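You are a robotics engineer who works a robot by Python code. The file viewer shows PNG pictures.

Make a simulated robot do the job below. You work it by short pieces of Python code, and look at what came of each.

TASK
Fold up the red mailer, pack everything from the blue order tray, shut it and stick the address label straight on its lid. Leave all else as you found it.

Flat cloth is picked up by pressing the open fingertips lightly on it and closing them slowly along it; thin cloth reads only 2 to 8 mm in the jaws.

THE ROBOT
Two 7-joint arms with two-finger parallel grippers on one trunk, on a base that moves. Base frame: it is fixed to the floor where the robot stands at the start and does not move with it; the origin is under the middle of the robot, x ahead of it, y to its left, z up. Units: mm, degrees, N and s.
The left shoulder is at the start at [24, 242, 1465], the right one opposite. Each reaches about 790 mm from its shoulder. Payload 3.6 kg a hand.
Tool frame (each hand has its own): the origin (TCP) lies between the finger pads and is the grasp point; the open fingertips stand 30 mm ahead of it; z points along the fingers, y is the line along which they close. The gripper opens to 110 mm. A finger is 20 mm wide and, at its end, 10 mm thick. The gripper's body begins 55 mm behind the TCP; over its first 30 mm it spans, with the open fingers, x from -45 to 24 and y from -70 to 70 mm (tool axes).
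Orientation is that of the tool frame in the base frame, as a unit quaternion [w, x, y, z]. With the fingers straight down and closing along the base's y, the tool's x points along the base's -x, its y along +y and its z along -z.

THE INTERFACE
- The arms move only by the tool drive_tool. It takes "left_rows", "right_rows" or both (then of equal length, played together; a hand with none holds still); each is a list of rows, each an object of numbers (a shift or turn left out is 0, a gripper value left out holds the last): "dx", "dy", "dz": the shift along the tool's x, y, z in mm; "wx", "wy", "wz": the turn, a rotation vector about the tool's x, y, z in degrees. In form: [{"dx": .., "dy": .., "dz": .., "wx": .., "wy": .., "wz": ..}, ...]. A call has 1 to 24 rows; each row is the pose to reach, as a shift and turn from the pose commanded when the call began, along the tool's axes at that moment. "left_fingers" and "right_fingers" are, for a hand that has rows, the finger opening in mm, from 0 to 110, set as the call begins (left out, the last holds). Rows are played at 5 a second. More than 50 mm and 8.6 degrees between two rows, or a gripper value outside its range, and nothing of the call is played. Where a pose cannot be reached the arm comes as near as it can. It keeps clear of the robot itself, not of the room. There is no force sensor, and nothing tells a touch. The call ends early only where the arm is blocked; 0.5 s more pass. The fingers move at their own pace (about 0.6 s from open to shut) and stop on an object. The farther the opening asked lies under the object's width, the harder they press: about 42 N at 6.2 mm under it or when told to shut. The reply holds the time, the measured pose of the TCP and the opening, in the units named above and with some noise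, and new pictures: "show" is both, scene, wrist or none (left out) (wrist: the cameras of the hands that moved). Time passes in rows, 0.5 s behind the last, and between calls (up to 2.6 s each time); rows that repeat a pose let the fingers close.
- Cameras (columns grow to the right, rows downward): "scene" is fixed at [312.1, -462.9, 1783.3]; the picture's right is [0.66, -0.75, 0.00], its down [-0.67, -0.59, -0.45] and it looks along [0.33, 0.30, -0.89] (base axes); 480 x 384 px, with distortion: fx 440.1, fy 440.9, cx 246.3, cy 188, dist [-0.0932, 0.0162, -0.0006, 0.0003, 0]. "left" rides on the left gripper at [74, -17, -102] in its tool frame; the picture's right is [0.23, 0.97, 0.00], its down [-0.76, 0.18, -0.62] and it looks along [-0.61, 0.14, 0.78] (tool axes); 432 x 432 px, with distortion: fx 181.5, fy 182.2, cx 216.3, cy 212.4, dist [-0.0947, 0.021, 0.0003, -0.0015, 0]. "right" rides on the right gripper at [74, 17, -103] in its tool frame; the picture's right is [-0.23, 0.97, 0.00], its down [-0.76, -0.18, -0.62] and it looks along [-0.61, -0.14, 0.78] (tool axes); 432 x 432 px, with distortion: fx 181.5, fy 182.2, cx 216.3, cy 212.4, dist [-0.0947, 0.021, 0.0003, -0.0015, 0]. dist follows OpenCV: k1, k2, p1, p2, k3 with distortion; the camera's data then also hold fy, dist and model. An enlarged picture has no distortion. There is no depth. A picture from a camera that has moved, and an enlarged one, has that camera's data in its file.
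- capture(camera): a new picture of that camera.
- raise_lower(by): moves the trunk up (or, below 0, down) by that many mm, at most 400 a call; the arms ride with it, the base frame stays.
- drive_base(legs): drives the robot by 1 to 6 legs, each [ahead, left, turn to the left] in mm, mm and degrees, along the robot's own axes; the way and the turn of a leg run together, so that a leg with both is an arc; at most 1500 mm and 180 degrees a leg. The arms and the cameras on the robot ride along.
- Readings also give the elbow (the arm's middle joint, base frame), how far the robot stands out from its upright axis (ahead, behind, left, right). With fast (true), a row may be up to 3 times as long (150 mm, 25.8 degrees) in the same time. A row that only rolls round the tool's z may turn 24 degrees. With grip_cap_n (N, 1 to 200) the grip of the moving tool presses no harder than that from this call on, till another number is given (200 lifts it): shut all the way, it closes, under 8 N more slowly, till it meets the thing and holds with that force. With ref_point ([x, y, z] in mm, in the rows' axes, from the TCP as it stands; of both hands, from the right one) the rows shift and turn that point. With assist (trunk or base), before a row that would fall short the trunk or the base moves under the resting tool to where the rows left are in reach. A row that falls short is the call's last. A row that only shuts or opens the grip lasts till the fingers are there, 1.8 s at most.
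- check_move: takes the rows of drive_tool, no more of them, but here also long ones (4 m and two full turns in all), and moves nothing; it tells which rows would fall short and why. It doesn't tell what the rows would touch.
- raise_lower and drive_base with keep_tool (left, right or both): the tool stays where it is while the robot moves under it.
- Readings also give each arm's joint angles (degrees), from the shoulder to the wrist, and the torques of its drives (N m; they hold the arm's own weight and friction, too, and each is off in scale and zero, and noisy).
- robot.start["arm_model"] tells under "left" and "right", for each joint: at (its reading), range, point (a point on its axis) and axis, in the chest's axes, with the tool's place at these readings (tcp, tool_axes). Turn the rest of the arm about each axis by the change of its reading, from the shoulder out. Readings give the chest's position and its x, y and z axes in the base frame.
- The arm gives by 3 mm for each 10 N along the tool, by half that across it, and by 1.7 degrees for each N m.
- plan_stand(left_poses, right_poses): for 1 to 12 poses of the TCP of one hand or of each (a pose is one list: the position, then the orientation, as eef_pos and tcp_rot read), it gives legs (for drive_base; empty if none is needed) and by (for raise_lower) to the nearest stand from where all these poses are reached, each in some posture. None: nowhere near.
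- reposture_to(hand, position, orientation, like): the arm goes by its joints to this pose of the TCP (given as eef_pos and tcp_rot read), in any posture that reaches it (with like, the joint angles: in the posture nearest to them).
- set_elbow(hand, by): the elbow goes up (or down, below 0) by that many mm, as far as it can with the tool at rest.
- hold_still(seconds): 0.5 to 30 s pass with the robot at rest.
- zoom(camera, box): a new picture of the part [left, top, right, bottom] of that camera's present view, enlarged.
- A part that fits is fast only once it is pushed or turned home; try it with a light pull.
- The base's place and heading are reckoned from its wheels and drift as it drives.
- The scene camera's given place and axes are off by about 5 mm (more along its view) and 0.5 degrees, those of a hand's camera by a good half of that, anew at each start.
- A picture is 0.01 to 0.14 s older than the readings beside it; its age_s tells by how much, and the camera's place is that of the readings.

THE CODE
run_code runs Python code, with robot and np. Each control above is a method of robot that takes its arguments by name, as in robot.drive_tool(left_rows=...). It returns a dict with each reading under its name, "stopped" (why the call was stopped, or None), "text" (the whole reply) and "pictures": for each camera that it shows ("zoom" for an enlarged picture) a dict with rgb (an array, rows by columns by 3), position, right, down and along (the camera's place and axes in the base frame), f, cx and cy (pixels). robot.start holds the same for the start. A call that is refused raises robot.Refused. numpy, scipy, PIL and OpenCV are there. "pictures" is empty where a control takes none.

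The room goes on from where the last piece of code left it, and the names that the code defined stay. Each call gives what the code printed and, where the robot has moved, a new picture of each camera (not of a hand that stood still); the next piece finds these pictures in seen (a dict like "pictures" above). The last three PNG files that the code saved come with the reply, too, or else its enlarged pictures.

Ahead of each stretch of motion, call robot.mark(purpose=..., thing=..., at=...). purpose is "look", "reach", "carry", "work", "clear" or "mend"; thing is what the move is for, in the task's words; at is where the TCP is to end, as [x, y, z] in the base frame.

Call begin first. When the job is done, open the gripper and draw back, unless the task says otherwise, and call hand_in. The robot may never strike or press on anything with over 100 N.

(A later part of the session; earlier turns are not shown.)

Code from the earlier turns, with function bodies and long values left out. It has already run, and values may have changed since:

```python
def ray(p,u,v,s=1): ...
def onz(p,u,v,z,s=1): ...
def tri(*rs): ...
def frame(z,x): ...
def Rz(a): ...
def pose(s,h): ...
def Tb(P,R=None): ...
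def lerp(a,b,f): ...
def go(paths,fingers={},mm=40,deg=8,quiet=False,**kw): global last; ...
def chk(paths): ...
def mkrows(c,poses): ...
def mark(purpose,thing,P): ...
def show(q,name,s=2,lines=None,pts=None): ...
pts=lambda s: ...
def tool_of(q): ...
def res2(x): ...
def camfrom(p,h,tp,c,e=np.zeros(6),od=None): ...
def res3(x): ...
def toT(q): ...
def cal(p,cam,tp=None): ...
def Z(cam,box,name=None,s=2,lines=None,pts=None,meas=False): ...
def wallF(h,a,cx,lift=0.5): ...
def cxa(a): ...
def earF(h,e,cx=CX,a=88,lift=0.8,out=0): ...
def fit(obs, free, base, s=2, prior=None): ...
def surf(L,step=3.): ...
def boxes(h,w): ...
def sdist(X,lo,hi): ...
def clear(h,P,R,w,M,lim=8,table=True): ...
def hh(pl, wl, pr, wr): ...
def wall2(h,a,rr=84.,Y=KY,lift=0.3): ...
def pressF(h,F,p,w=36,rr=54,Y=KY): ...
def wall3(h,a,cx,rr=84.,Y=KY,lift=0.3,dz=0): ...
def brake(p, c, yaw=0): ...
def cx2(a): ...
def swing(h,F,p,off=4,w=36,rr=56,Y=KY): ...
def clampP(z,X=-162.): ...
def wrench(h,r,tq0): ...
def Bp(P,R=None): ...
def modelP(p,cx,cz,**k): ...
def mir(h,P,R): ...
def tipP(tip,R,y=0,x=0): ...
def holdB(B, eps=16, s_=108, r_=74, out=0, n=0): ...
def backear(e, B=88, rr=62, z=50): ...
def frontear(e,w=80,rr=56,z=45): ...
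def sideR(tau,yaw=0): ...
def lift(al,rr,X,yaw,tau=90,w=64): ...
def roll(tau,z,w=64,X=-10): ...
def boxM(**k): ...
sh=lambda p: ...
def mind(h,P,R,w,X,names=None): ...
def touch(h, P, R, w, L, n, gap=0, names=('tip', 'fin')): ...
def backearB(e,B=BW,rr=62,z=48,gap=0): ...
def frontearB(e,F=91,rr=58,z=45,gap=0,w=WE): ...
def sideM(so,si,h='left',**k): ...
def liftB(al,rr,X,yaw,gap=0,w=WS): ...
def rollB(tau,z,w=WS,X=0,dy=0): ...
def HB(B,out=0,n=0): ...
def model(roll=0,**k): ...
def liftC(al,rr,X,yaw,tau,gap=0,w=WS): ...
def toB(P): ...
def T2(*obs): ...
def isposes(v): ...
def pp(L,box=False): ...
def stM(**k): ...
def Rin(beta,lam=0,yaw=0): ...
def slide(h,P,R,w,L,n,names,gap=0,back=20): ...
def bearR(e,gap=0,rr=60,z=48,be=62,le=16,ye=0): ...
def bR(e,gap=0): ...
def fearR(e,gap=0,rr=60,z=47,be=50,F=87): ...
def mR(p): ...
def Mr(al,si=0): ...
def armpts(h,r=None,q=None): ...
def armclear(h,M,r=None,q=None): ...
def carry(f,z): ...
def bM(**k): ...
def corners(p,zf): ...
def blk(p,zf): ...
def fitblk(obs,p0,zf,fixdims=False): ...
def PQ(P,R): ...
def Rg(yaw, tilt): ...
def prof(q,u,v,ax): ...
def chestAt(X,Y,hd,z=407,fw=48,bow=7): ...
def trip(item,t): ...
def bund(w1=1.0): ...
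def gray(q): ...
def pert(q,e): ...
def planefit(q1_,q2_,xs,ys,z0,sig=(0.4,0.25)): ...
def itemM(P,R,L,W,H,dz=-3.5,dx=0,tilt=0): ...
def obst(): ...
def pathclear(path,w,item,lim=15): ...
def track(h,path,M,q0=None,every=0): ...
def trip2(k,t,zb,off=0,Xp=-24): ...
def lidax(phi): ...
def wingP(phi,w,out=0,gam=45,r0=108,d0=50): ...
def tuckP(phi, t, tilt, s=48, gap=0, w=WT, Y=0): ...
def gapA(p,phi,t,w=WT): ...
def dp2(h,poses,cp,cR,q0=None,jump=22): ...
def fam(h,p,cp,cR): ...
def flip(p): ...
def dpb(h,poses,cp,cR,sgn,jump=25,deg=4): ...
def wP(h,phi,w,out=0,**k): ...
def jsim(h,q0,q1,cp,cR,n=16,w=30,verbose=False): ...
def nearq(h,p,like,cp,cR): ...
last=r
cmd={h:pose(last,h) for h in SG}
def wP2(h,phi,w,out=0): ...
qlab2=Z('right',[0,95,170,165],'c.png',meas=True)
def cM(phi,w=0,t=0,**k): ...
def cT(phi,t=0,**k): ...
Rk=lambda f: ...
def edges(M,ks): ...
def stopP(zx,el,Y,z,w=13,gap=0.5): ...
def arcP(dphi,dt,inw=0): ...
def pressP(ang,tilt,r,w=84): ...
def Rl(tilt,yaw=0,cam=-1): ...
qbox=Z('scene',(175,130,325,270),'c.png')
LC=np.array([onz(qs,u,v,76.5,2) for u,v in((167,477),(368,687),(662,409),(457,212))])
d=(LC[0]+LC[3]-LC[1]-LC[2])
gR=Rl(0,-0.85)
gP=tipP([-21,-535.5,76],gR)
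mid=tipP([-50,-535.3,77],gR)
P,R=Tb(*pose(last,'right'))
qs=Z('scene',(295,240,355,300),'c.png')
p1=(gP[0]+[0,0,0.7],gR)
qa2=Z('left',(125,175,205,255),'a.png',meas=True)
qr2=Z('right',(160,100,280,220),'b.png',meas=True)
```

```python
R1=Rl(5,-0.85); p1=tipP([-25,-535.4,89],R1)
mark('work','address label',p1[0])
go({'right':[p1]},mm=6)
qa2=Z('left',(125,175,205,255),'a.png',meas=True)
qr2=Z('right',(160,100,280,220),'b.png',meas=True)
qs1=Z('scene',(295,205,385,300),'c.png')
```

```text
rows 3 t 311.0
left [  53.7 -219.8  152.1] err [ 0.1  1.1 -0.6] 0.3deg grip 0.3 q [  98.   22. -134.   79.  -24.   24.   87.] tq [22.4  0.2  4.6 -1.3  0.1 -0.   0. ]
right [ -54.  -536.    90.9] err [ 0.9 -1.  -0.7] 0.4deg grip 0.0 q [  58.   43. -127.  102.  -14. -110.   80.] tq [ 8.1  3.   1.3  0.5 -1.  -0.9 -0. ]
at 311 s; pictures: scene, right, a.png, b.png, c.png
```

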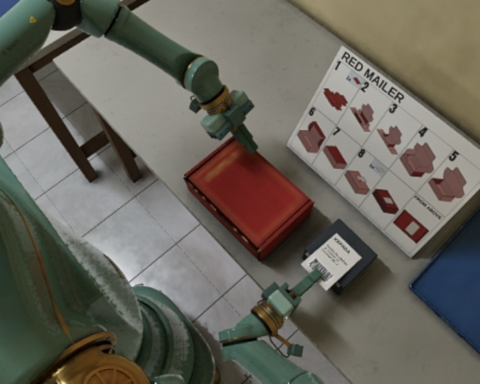

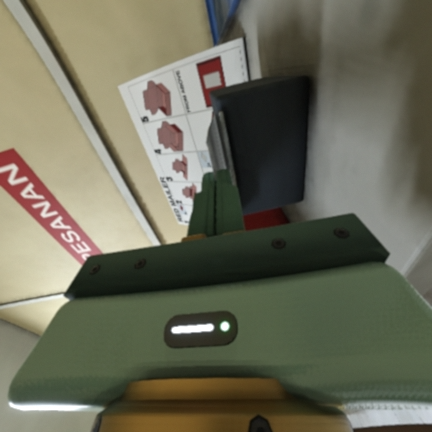

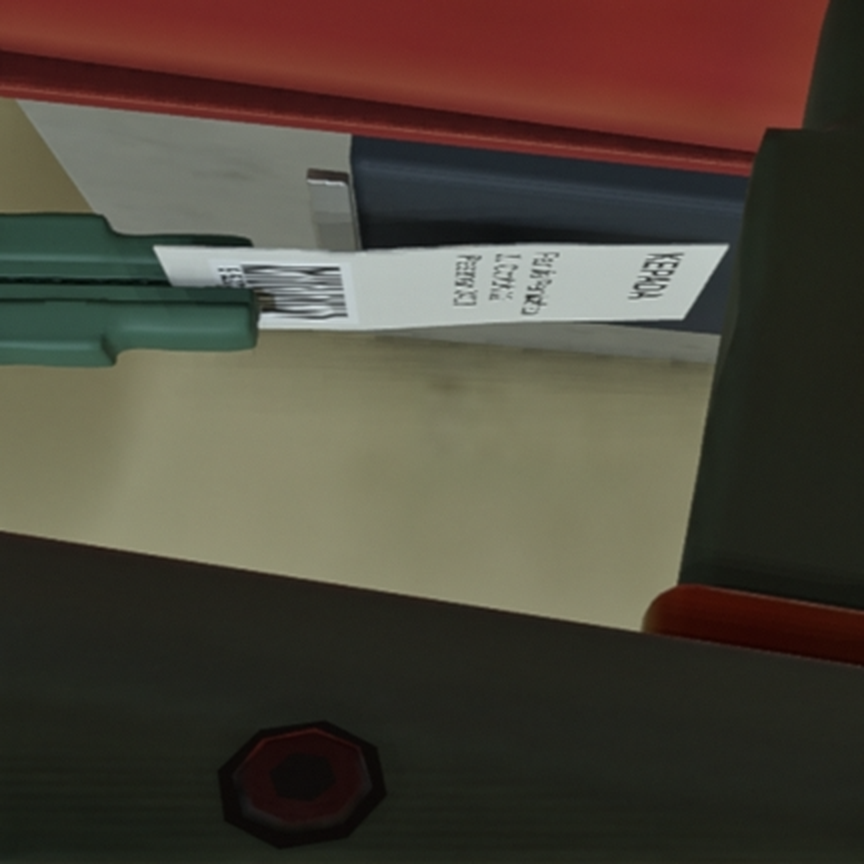

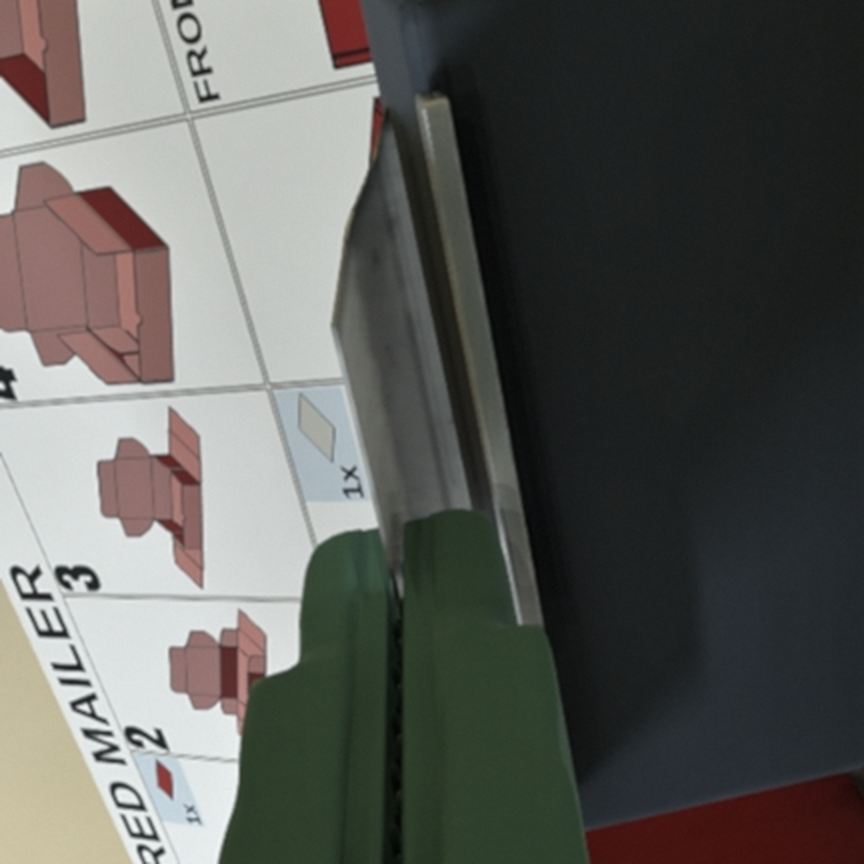

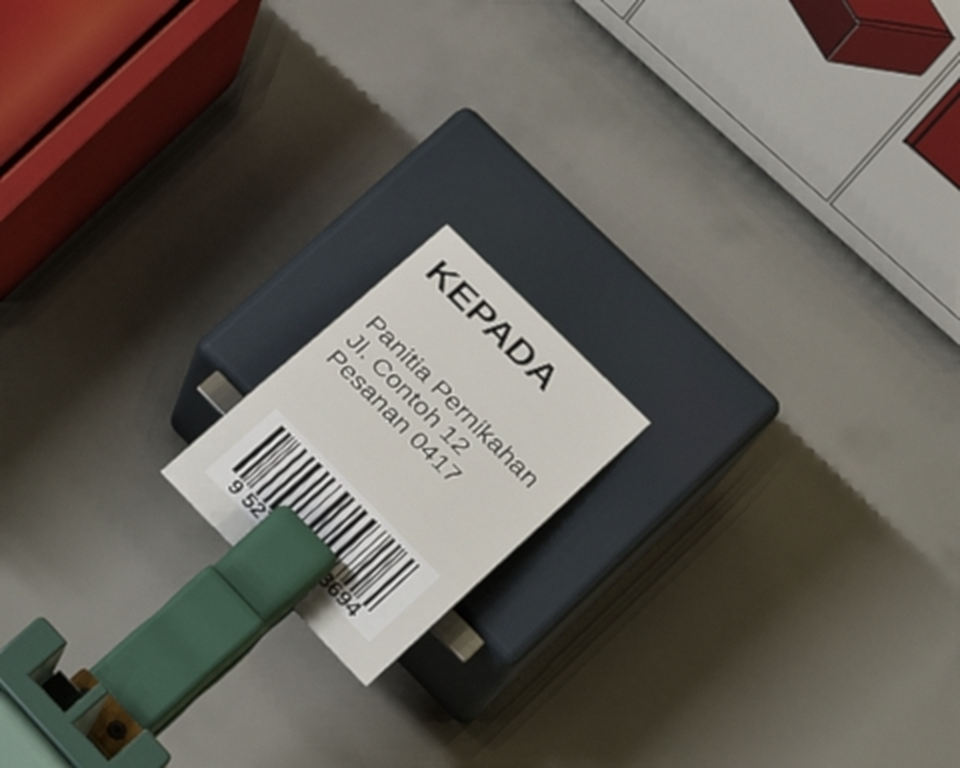

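```python
R1=Rl(3,-0.3); p1=tipP([-34,-533,115],R1); p2=tipP([-40,-515,140],Rl(2,0))
mark('carry','address label',p2[0])
go({'right':[p1,p2]},mm=15)
qa2=Z('left',(115,180,205,270),'a.png',meas=True)
qr2=Z('right',(160,70,310,220),'b.png',meas=True)
qs1=Z('scene',(285,195,385,295),'c.png')
```

```text
rows 5 t 312.4
left [  53.6 -219.9  152.1] err [ 0.   1.  -0.6] 0.3deg grip 0.3 q [  98.   22. -134.   79.  -24.   24.   87.] tq [23.1 -0.1  4.7 -1.1  0.  -0.   0. ]
right [ -71.  -516.1  140.7] err [-1.  -1.1 -0.3] 0.2deg grip 0.0 q [  59.   47. -125.  113.  -15. -115.   74.] tq [ 8.1  3.   1.7  1.6 -1.1 -1.  -0.1]
at 312 s; pictures: scene, right, a.png, b.png, c.png
```

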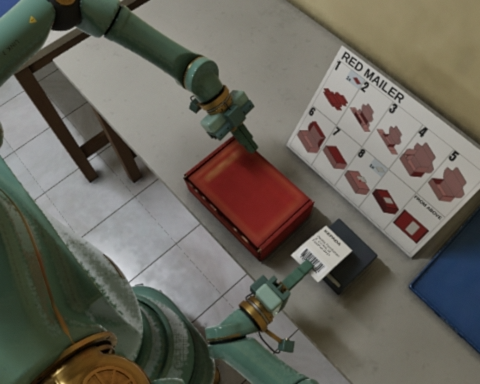

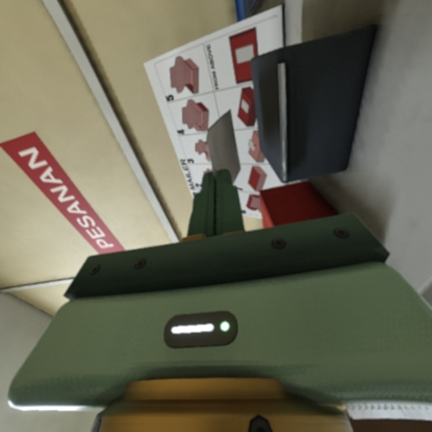

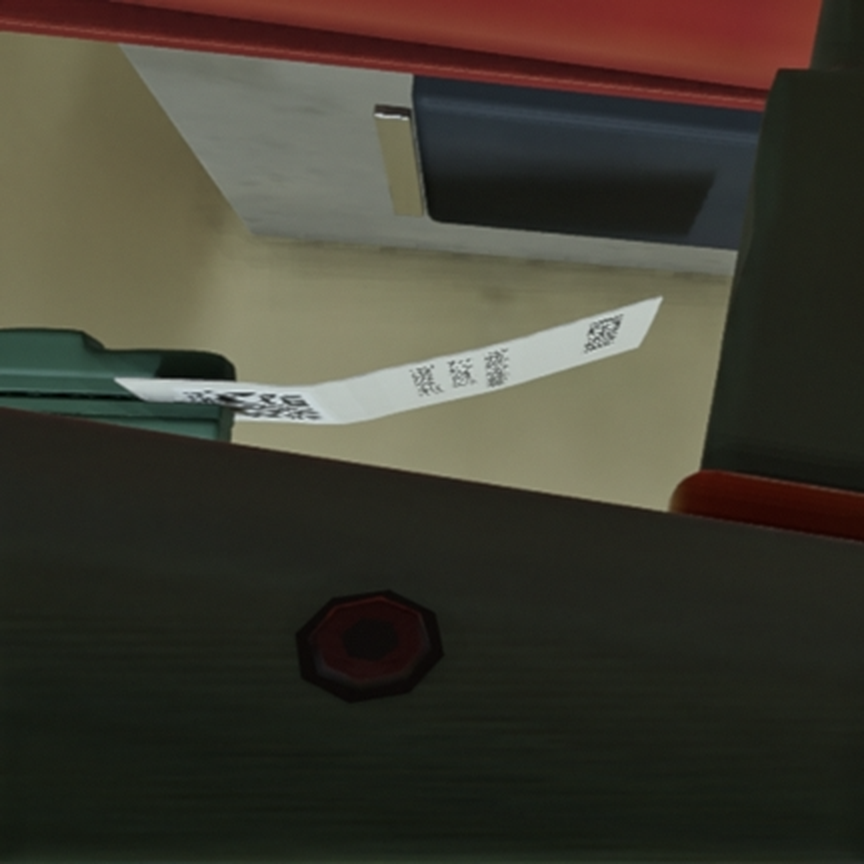

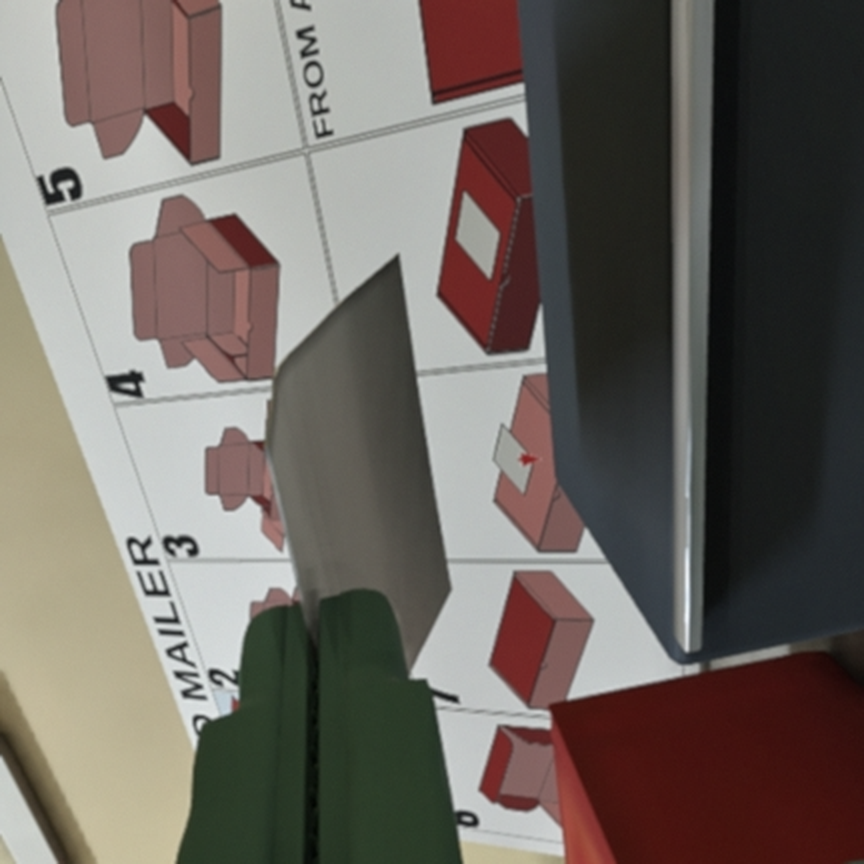

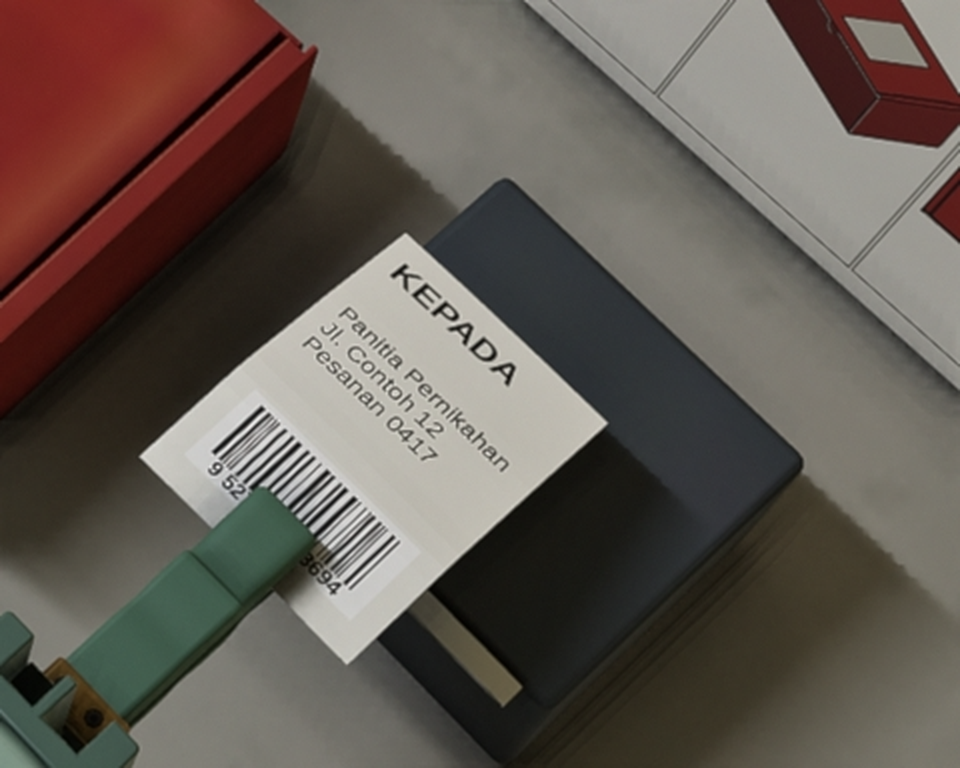

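```python
P,R=Tb(*pose(last,'right')); Pc,Rc=Tb(*cmd['right'])
pts={'farL':tri(ray(qs1,407,233,2),ray(qa2,662,297,2),ray(qr2,451,588,2)),'farR':tri(ray(qs1,607,423,2),ray(qa2,638,348,2),ray(qr2,398,255,2)),
'nearL':tri(ray(qs1,140,457,2),ray(qa2,115,379,2)),'nearR':tri(ray(qs1,347,665,2),ray(qr2,267,447,2))}
for k,(X_,e) in pts.items(): print(k,X_.round(1),e,((X_-P)@R).round(1))
zA=Z('scene',(180,165,210,189),'a.png'); zB=Z('scene',(246,238,276,262),'b.png'); zC=Z('scene',(292,190,322,214),'c.png')
```

```text
farL [  52.  -477.7  112.6] [0.7, 0.5, 0.7] [-38.1  24.2 123.9]
farR [  52.2 -553.   112.8] [1.3, 0.8, 1.0] [ 37.3  23.8 123.9]
nearL [ -57.8 -478.5  138.9] [0.6, 0.6] [-37.6   1.5  13.4]
nearR [ -58.2 -554.3  138.9] [0.1, 0.1] [38.2  1.3 12.8]
at 312 s; pictures: a.png, b.png, c.png
```

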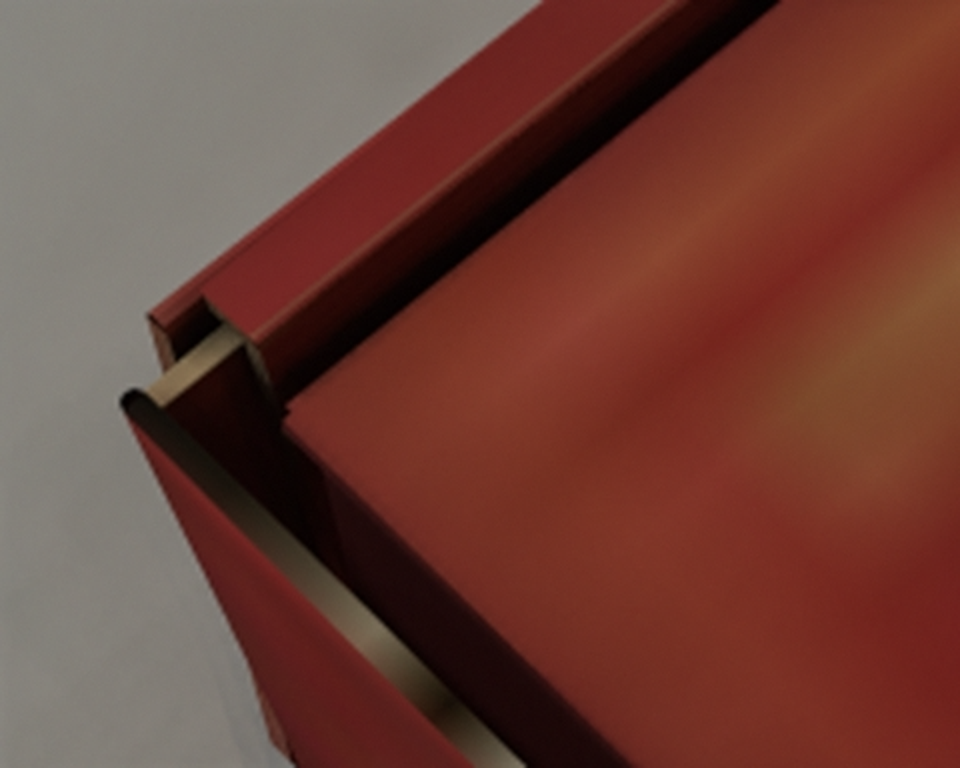

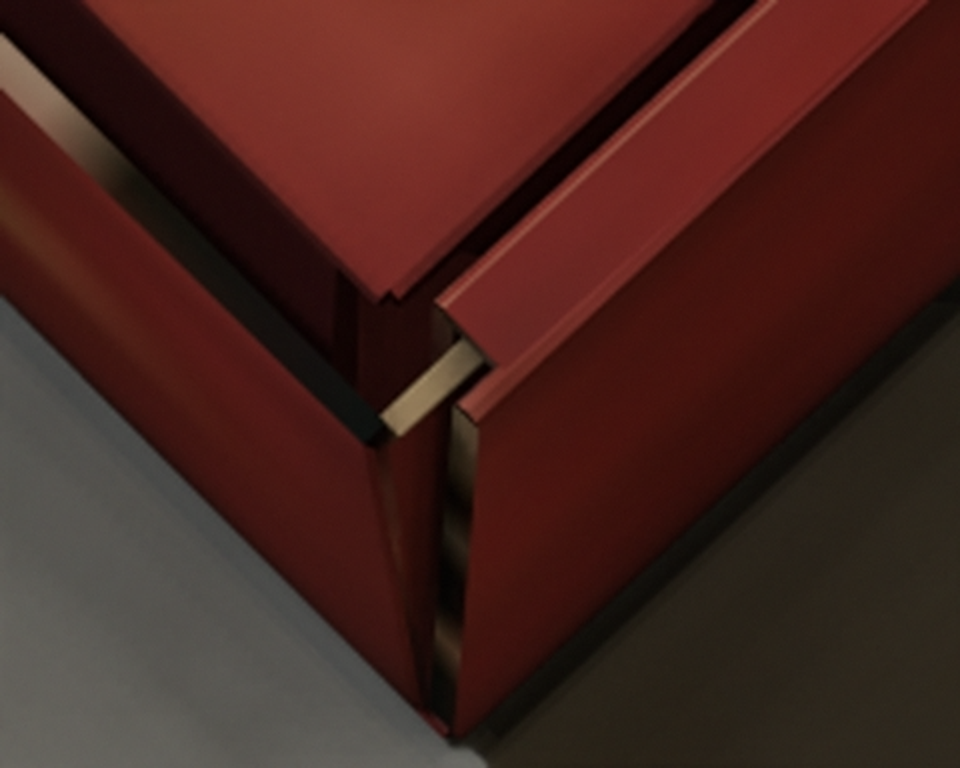

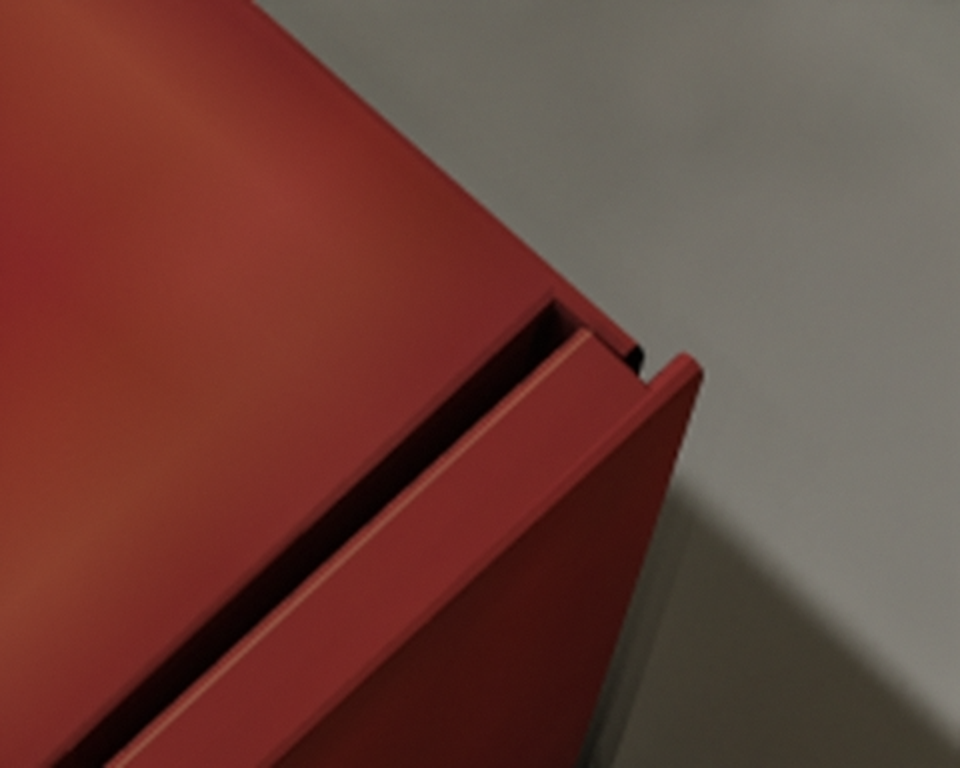

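```python
FL=onz(zA,283,417,84.5,2); FR=onz(zB,388,300,84.5,2); BR=onz(zC,556,296,84.5,2)
oFL=onz(zA,148,318,87,2); oFR=onz(zB,473,421,87,2); oBR=onz(zC,703,373,87,2)
print(FL,FR,BR,oFL,oFR,oBR)
ang=lambda a,b:np.degrees(np.arctan2((b-a)[1],(b-a)[0]))
print('yaw',ang(FR,FL)-90,ang(FR,BR),ang(oFR,oFL)-90,ang(oFR,oBR)); print('lid ctr',(FL+BR)/2,'box ctr',(oFL+oBR)/2)
# lid height from the left camera too
qa3=Z('left',(90,160,130,200),'a.png',meas=True)
qa4=Z('left',(265,35,315,85),'b.png',meas=True)
qr3=Z('right',(240,170,340,270),'c.png',meas=True)
```

```text
[ -88.4 -174.2   84.5] [ -83.  -407.9   84.5] [  82.8 -403.4   84.5] [ -91.4 -161.3   87. ] [ -85.3 -419.4   87. ] [  85.4 -416.1   87. ]
yaw 1.3288629366701343 1.5507333728377337 1.3414369420296168 1.0902263321473875
lid ctr [  -2.8 -288.8   84.5] box ctr [  -3.  -288.7   87. ]
at 312 s; pictures: a.png, b.png, c.png
```

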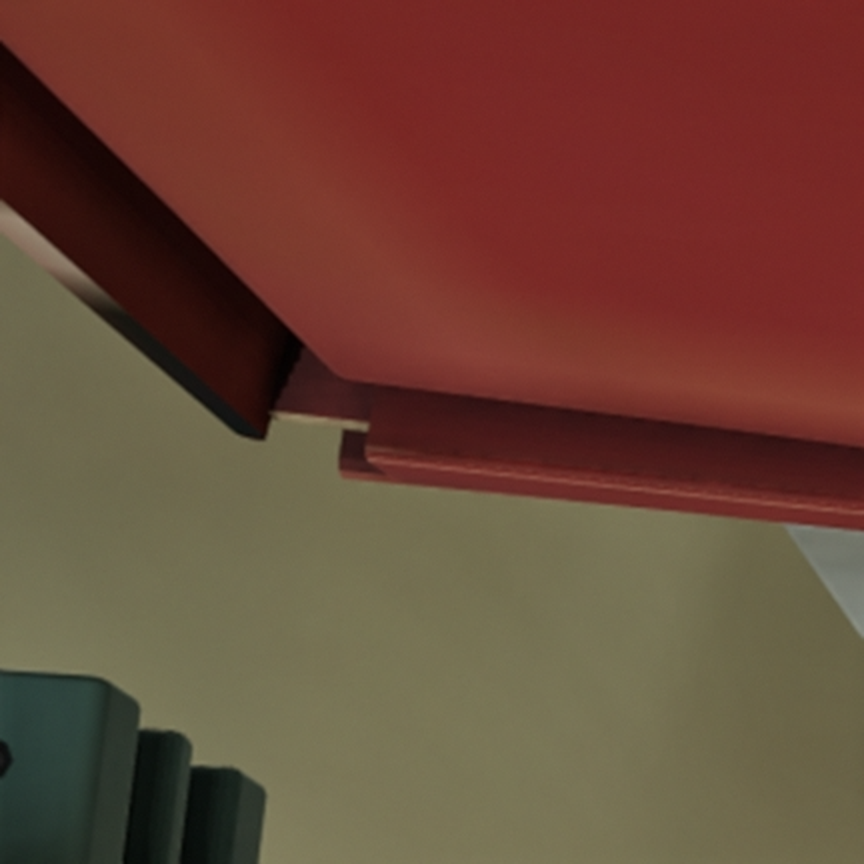

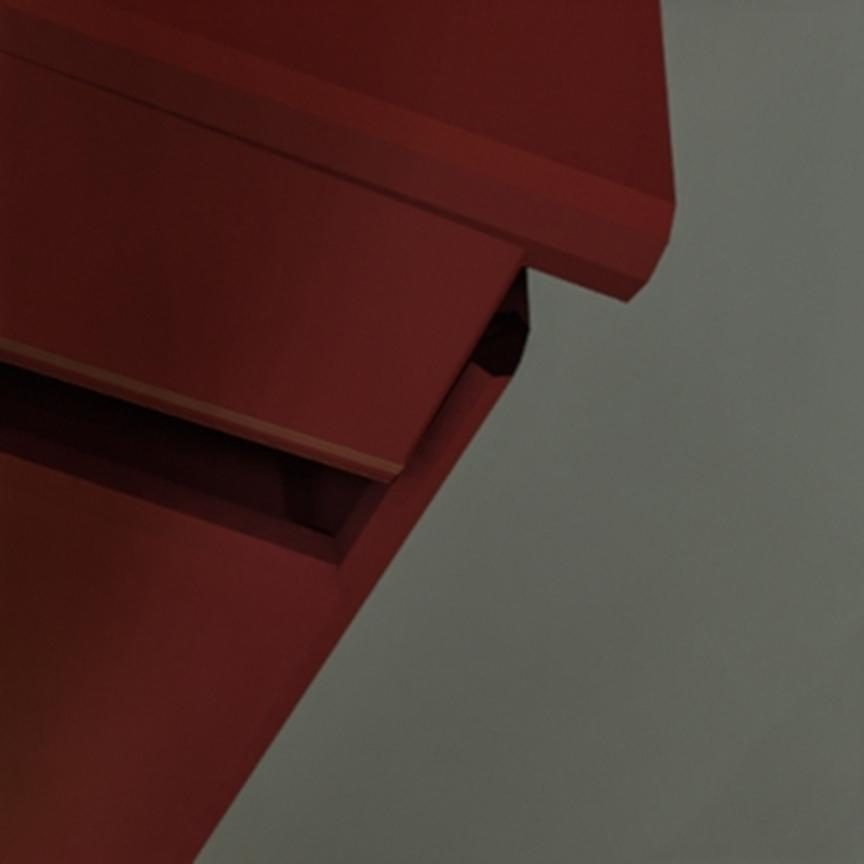

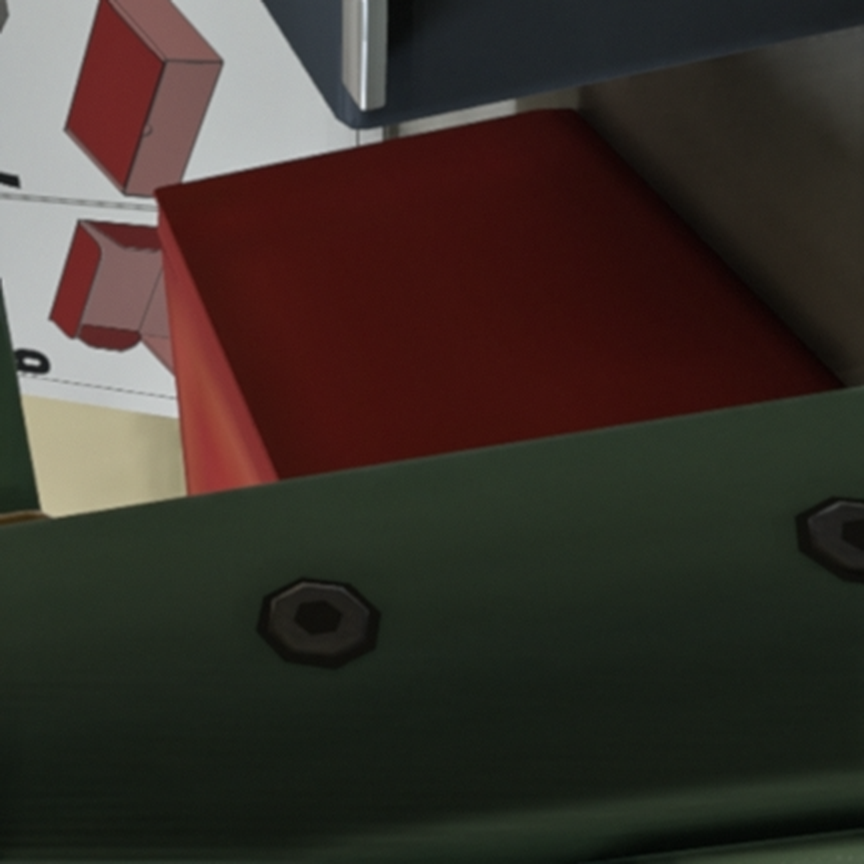

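```python
BX,BY,BYAW=-2.8,-288.8,1.35
ZL=84.6; FARX=57.2
def labP(h,tilt,dx=0,dy=0,dyaw=0,hh_=None):
    hh_=h if hh_ is None else hh_
    R=Rz(BYAW-0.3+dyaw)@Rl(tilt)
    tip=np.array([BX,BY,0])+Rz(BYAW)@np.array([FARX-np.sqrt(96.8**2-hh_**2)+dx,dy,ZL+h])
    return tipP(tip,R)
hovR=labP(35.4+8,8,hh_=35.4)
v1=tipP([-37,-400,139],Rl(5,0.6))
pathR=[v1,hovR]
pp(pathR+[labP(11.5,13)])
chk({'right':pathR+[labP(23,10.5),labP(11.5,13)]})
Mc=cT(-0.8,87,F=86.5)
print(clear('right',*labP(11.5,13),0,Mc,lim=25), hh(Tb(*cmd['left']),0,hovR,0))
mark('carry','address label',hovR[0])
go({'right':pathR},mm=32)
tgt=np.array([np.array([BX,BY,0])+Rz(BYAW)@np.array([x,y,ZL]) for x,y in((-57.2,38),(-57.2,-38),(57.2,-38),(57.2,38),(-57.2,38))])
qs1=Z('scene',(210,155,295,240),'a.png',lines=[tgt])
qa2=Z('left',(70,110,230,270),'b.png',meas=True,lines=[tgt])
qr2=Z('right',(160,70,310,220),'c.png',meas=True,lines=[tgt])
```

```text
P [ -67. -400.  142.] tip [ -37. -400.  139.] z [100.   1.  -9.] x [   1. -100.    0.]
  P [ -65. -290.  132.] tip [ -36. -290.  128.] z [ 99.   2. -14.] x [   2. -100.    0.]
  P [ -71. -290.  103.] tip [ -42. -290.   96.] z [ 97.   2. -22.] x [   2. -100.    0.]
every row is in reach
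[('tip+', 'front', 21.6), ('fin+', 'front', 6.7), ('fin-', 'front', 22.7), ('tip+', 'lid', 3.0), ('fin+', 'lid', 4.2), ('tip-', 'lid', 13.0), ('fin-', 'lid', 19.4), ('tip+', 'tuck', 14.5), ('fin+', 'tuck', 6.1), ('tip-', 'tuck', 23.6), ('fin-', 'tuck', 22.1)] (88.2, 'tip-', 'tip-')
rows 8 t 314.5
left [  53.6 -219.9  152.2] err [ 0.   1.  -0.5] 0.3deg grip 0.3 q [  98.   22. -134.   79.  -24.   24.   87.] tq [22.4  0.3  4.7 -1.2  0.  -0.   0. ]
right [ -65.5 -291.5  131.1] err [-0.1 -1.4 -1.1] 0.1deg grip 0.0 q [  51.   12. -110.   97.    4. -122.   60.] tq [ 9.6 -2.5  2.2  1.8 -1.2 -0.8 -0.1]
at 314 s; pictures: scene, right, a.png, b.png, c.png
```

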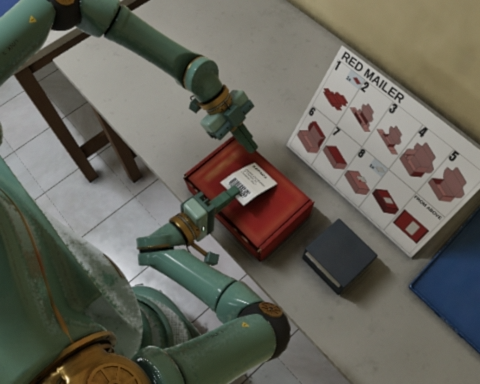

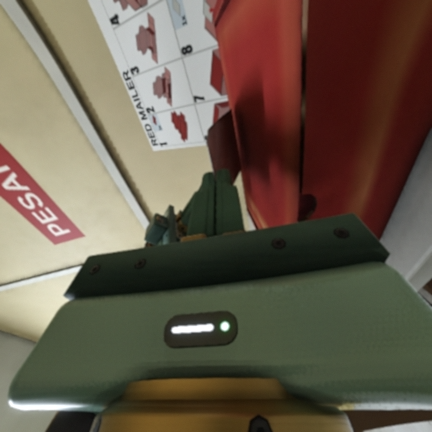

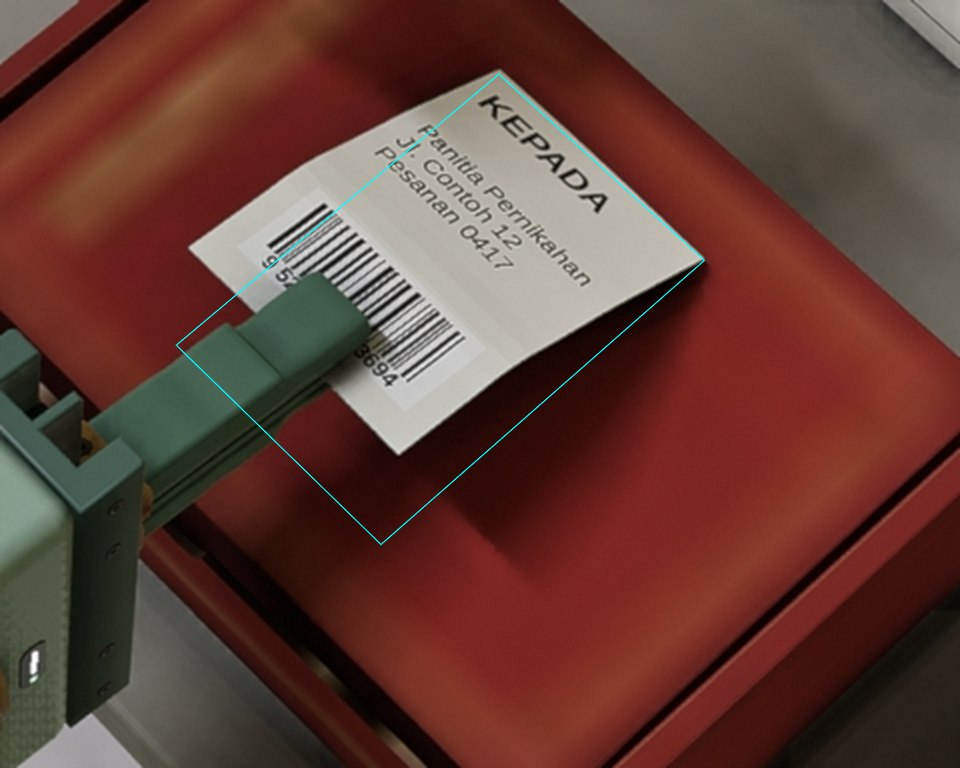

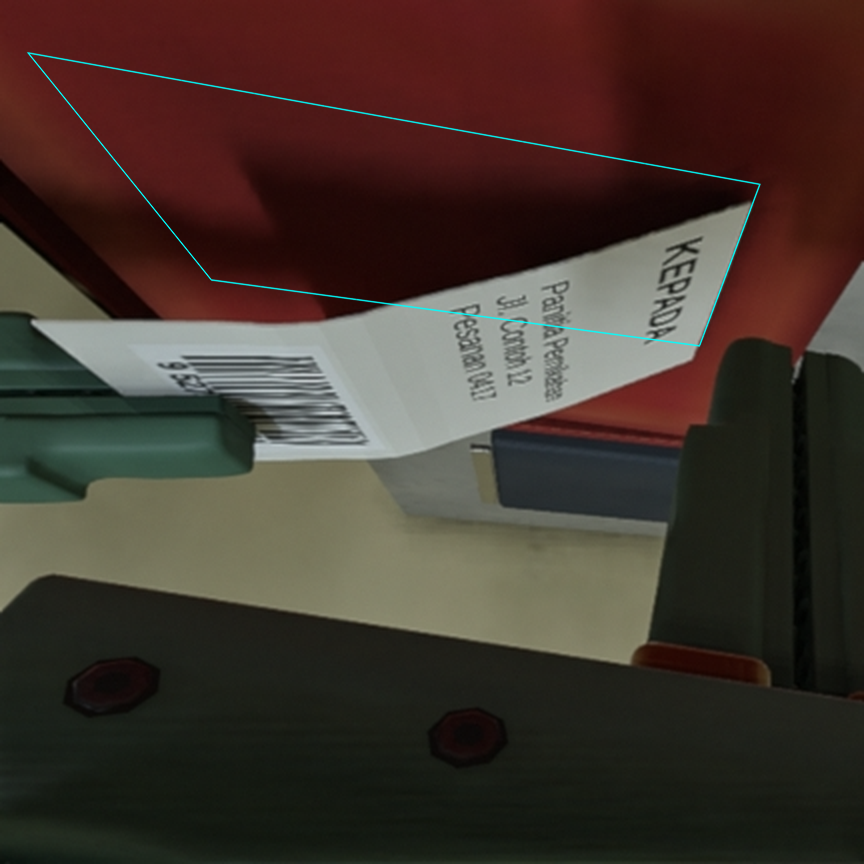

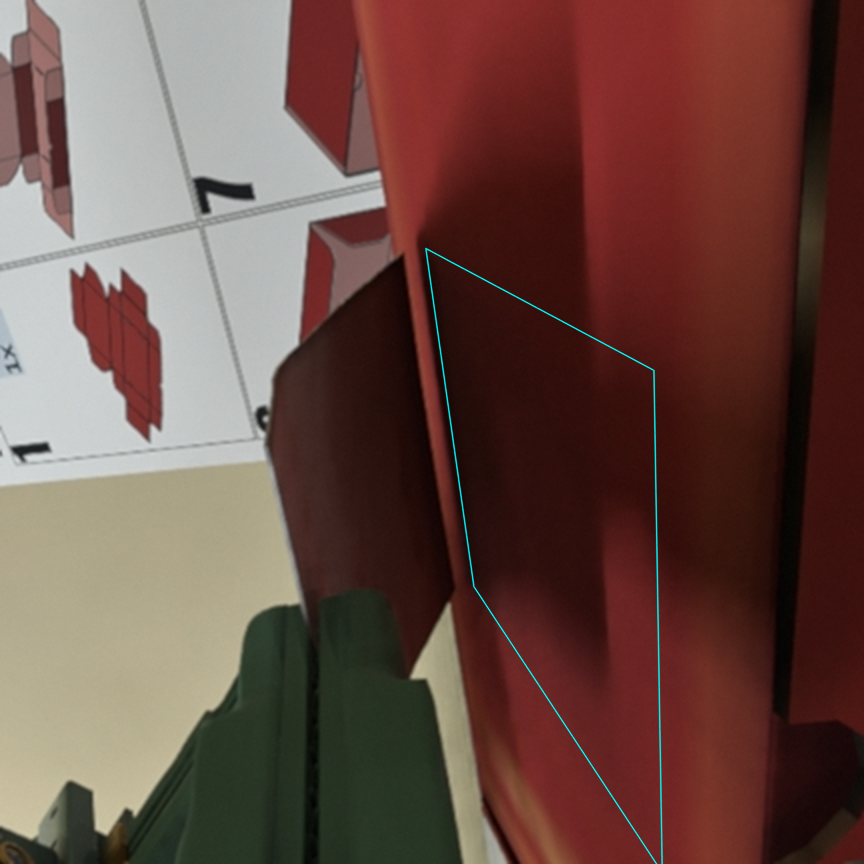

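```python
pts={'farL':tri(ray(qs1,499,69,2),ray(qa2,752,201,2),ray(qr2,453,590,2)),'farR':tri(ray(qs1,704,257,2),ray(qa2,693,360,2),ray(qr2,404,254,2)),
'nearL':tri(ray(qs1,189,247,2),ray(qa2,32,320,2)),'nearR':tri(ray(qs1,398,455,2),ray(qr2,267,445,2))}
for k,(X_,e) in pts.items(): print(k,toB(X_).round(1),e)
B_={k:toB(v[0]) for k,v in pts.items()}
print('yaw side',ang(B_['nearL'],B_['farL']),ang(B_['nearR'],B_['farR']),'edges',ang(B_['farR'],B_['farL'])-90,ang(B_['nearR'],B_['nearL'])-90)
sc=[toB(onz(qs1,u,v,z,2)) for u,v,z in((499,69,90),(704,257,90),(189,247,128),(398,455,128))]; print(np.round(sc,1))
```

```text
farL [56.4 37.4 89. ] [0.3, 1.0, 1.0]
farR [ 56.  -38.5  89. ] [0.4, 0.3, 0.4]
nearL [-49.1  38.6 127.5] [0.2, 0.2]
nearR [-50.3 -38.7 128.3] [0.8, 0.8]
yaw side -0.6398669359171417 0.13411446084253648 edges -0.3098574658840221 -0.8710065899368971
[[ 56.1  36.7  90. ]
 [ 55.6 -39.2  90. ]
 [-49.1  38.3 128. ]
 [-50.4 -37.8 128. ]]
at 314 s; pictures: none, as the robot has not moved
```

```python
FARX=56.7
el=np.radians(50); RpL=Rz(BYAW)@frame([0,-np.cos(el),-np.sin(el)],[0,np.sin(el),-np.cos(el)])
def dabL(x,y,h,R=None):
    R=RpL if R is None else R
    c=np.array([BX,BY,0])+Rz(BYAW)@np.array([x,y,ZL+0.4+h]); return (c-R@[10,0,30],R)
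pathR=[labP(38,8.3,dyaw=0.3),labP(29,10,dyaw=0.3),labP(20,11.5,dyaw=0.3),labP(11.5,13,dyaw=0.3)]
pl0=Tb(*cmd['left']); lh=dabL(47,0,12)
pathL=[lerp(pl0,lh,f) for f in (0.2,0.45,0.75,1)]
pp(pathR); pp(pathL); print(clear('left',*dabL(47,0,0),0,Mc,lim=25),hh(dabL(47,0,0),0,pathR[-1],6))
chk({'right':pathR,'left':pathL})
mark('carry','address label',pathR[-1][0])
go({'right':pathR,'left':pathL},mm=25)
qs1=Z('scene',(210,155,295,240),'a.png',lines=[tgt])
qa2=Z('left',(60,90,250,280),'b.png',meas=True,lines=[tgt])
qr2=Z('right',(160,70,310,220),'c.png',meas=True,lines=[tgt])
```

```text
P [ -65. -290.  127.] tip [ -35. -290.  123.] z [ 99.   2. -14.] x [   2. -100.    0.]
  P [ -68. -290.  119.] tip [ -38. -290.  114.] z [ 98.   2. -17.] x [   2. -100.    0.]
  P [ -70. -290.  111.] tip [ -41. -290.  105.] z [ 98.   2. -20.] x [   2. -100.    0.]
  P [ -71. -290.  103.] tip [ -42. -290.   96.] z [ 97.   2. -22.] x [   2. -100.    0.]
  P [  52. -232.  147.] tip [  55. -251.  125.] z [ 12. -64. -76.] x [ -0.  77. -64.]
  P [  49. -246.  141.] tip [  52. -265.  118.] z [  9. -64. -76.] x [ -1.  77. -64.]
  P [  46. -262.  133.] tip [  48. -282.  110.] z [  5. -64. -77.] x [ -1.  77. -64.]
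  P [  44. -276.  126.] tip [  44. -295.  103.] z [  2. -64. -77.] x [ -2.  77. -64.]
[('tip+', 'lid', 1.7), ('fin+', 'lid', 21.8), ('tip-', 'lid', 1.8), ('fin-', 'lid', 22.0)] (64.1, 'rail', 'tip-')
every row is in reach
rows 4 t 315.8
left [  43.8 -276.   126.1] err [-0.2  0.1 -0.3] 0.2deg grip 0.3 q [  92.   12. -132.   67.  -24.   33.   86.] tq [24.4  0.3  4.1 -1.2  0.1  0.1  0.1]
right [ -70.8 -291.2  102.8] err [ 0.7 -0.8 -0. ] 0.2deg grip 0.0 q [  49.   11. -110.   96.    5. -118.   59.] tq [ 9.3 -2.3  2.2  1.8 -1.1 -0.8 -0.1]
at 316 s; pictures: scene, right, left, a.png, b.png, c.png
```

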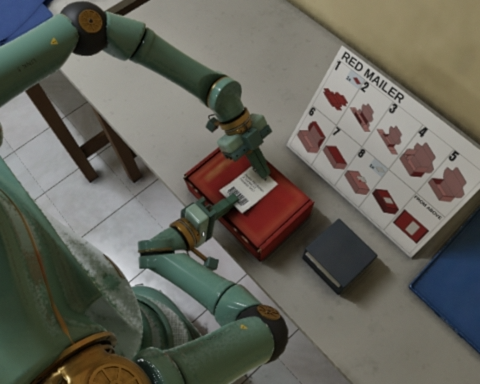

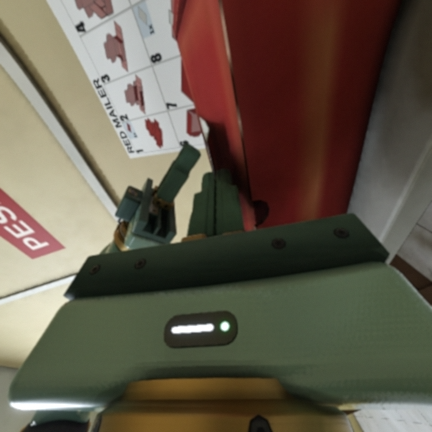

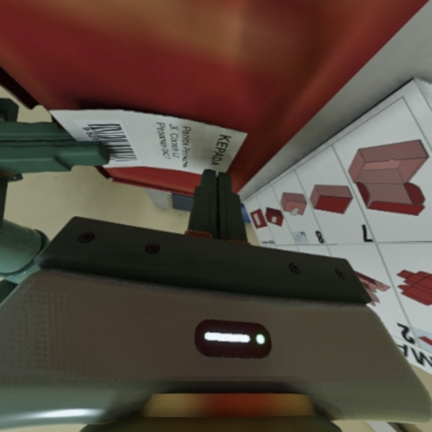

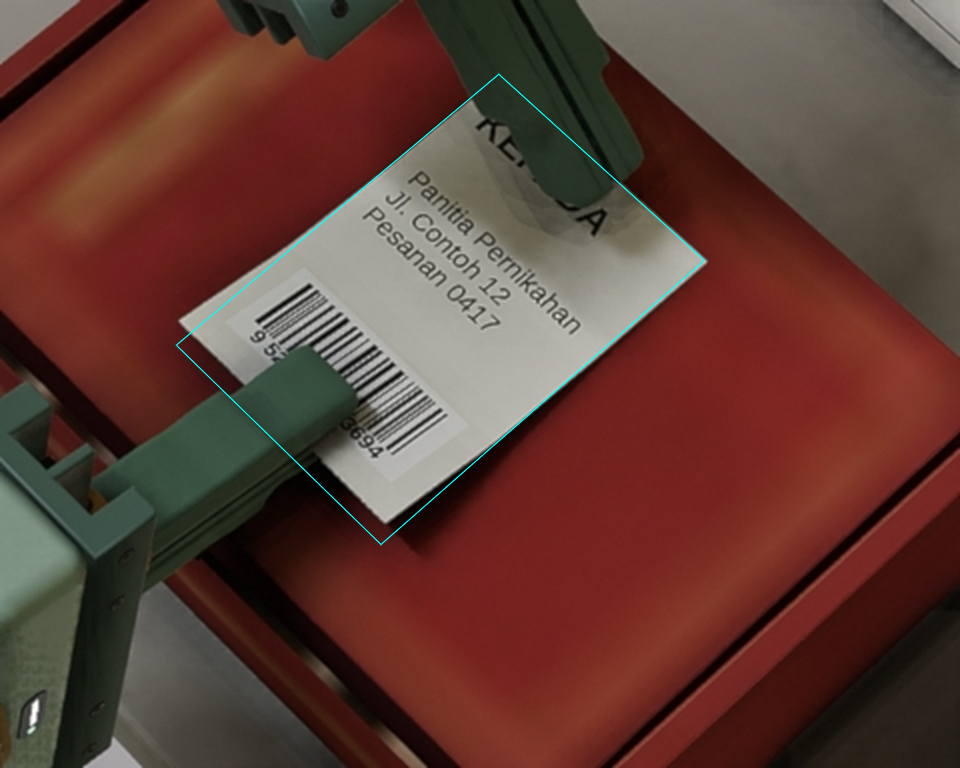

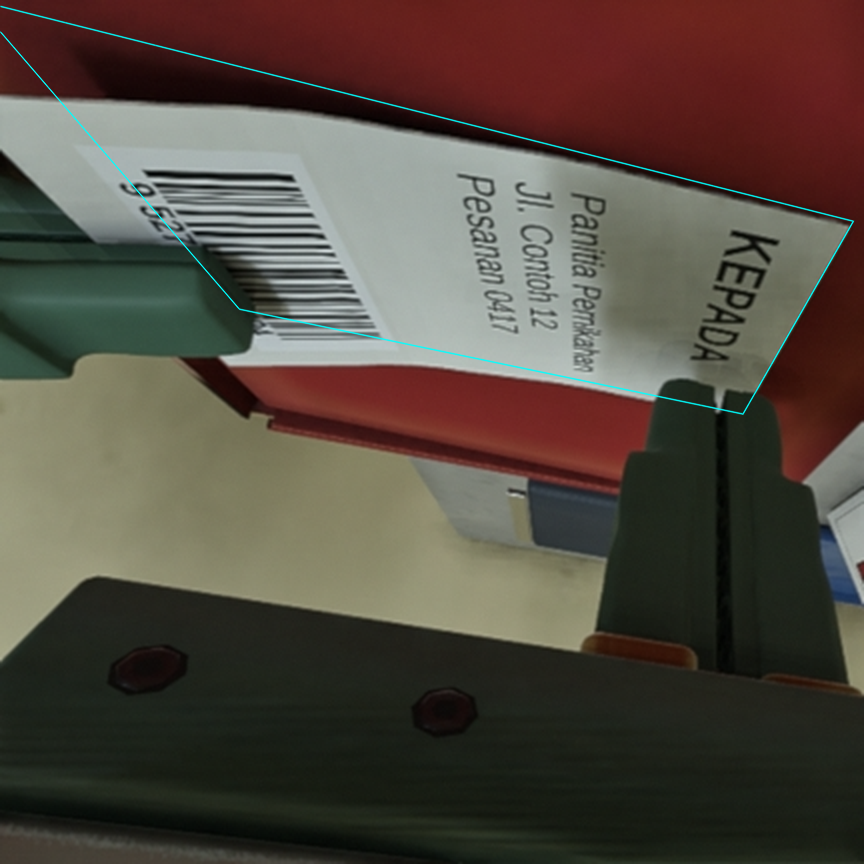

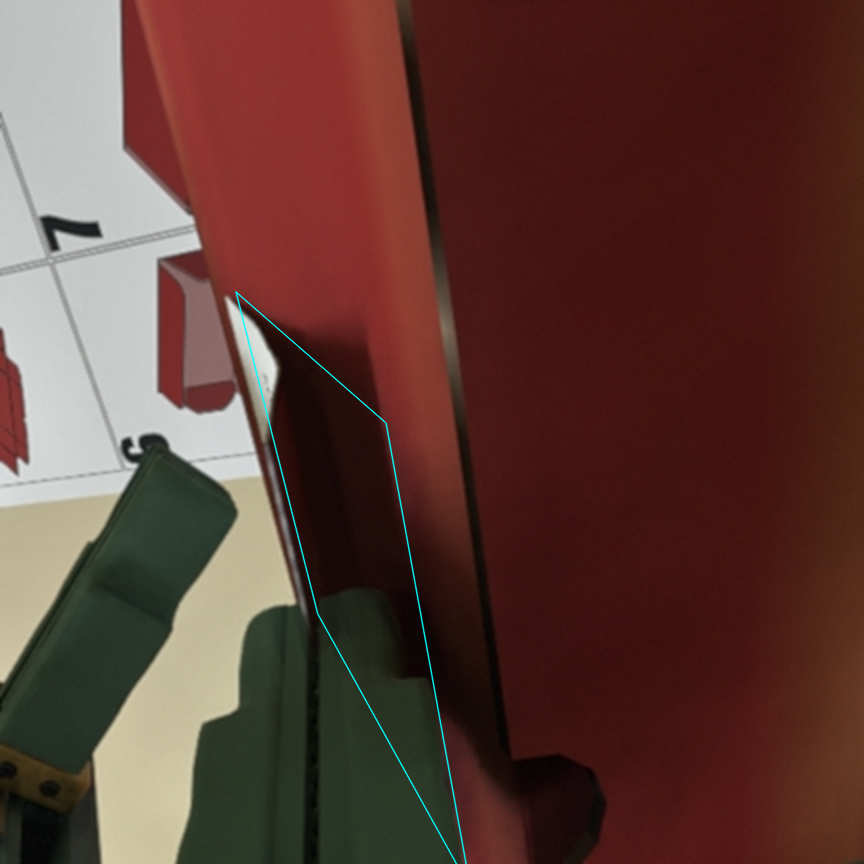

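```python
p=dabL(47,0,-3)
mark('work','address label',p[0])
go({'left':[dabL(47,0,2),p]},mm=12)
qs1=Z('scene',(210,155,295,240),'a.png',lines=[tgt])
qa2=Z('left',(60,90,250,280),'b.png',meas=True,lines=[tgt])
qr2=Z('right',(180,110,260,190),'c.png',meas=True)
```

```text
rows 2 t 316.5
left [  44.4 -275.3  115.3] err [0.5 0.8 3.9] 0.3deg grip 0.4 q [  90.   11. -132.   65.  -24.   34.   85.] tq [17.4  0.6  1.7 -1.3 -0.3 -0.1  0. ]
right [ -70.6 -291.3  103.2] err [ 0.8 -0.9  0.4] 0.1deg grip 0.0 q [  50.   11. -110.   95.    5. -117.   59.] tq [ 9.  -3.4  1.8  1.6 -1.2 -0.7 -0.1]
at 317 s; pictures: scene, left, a.png, b.png, c.png
```

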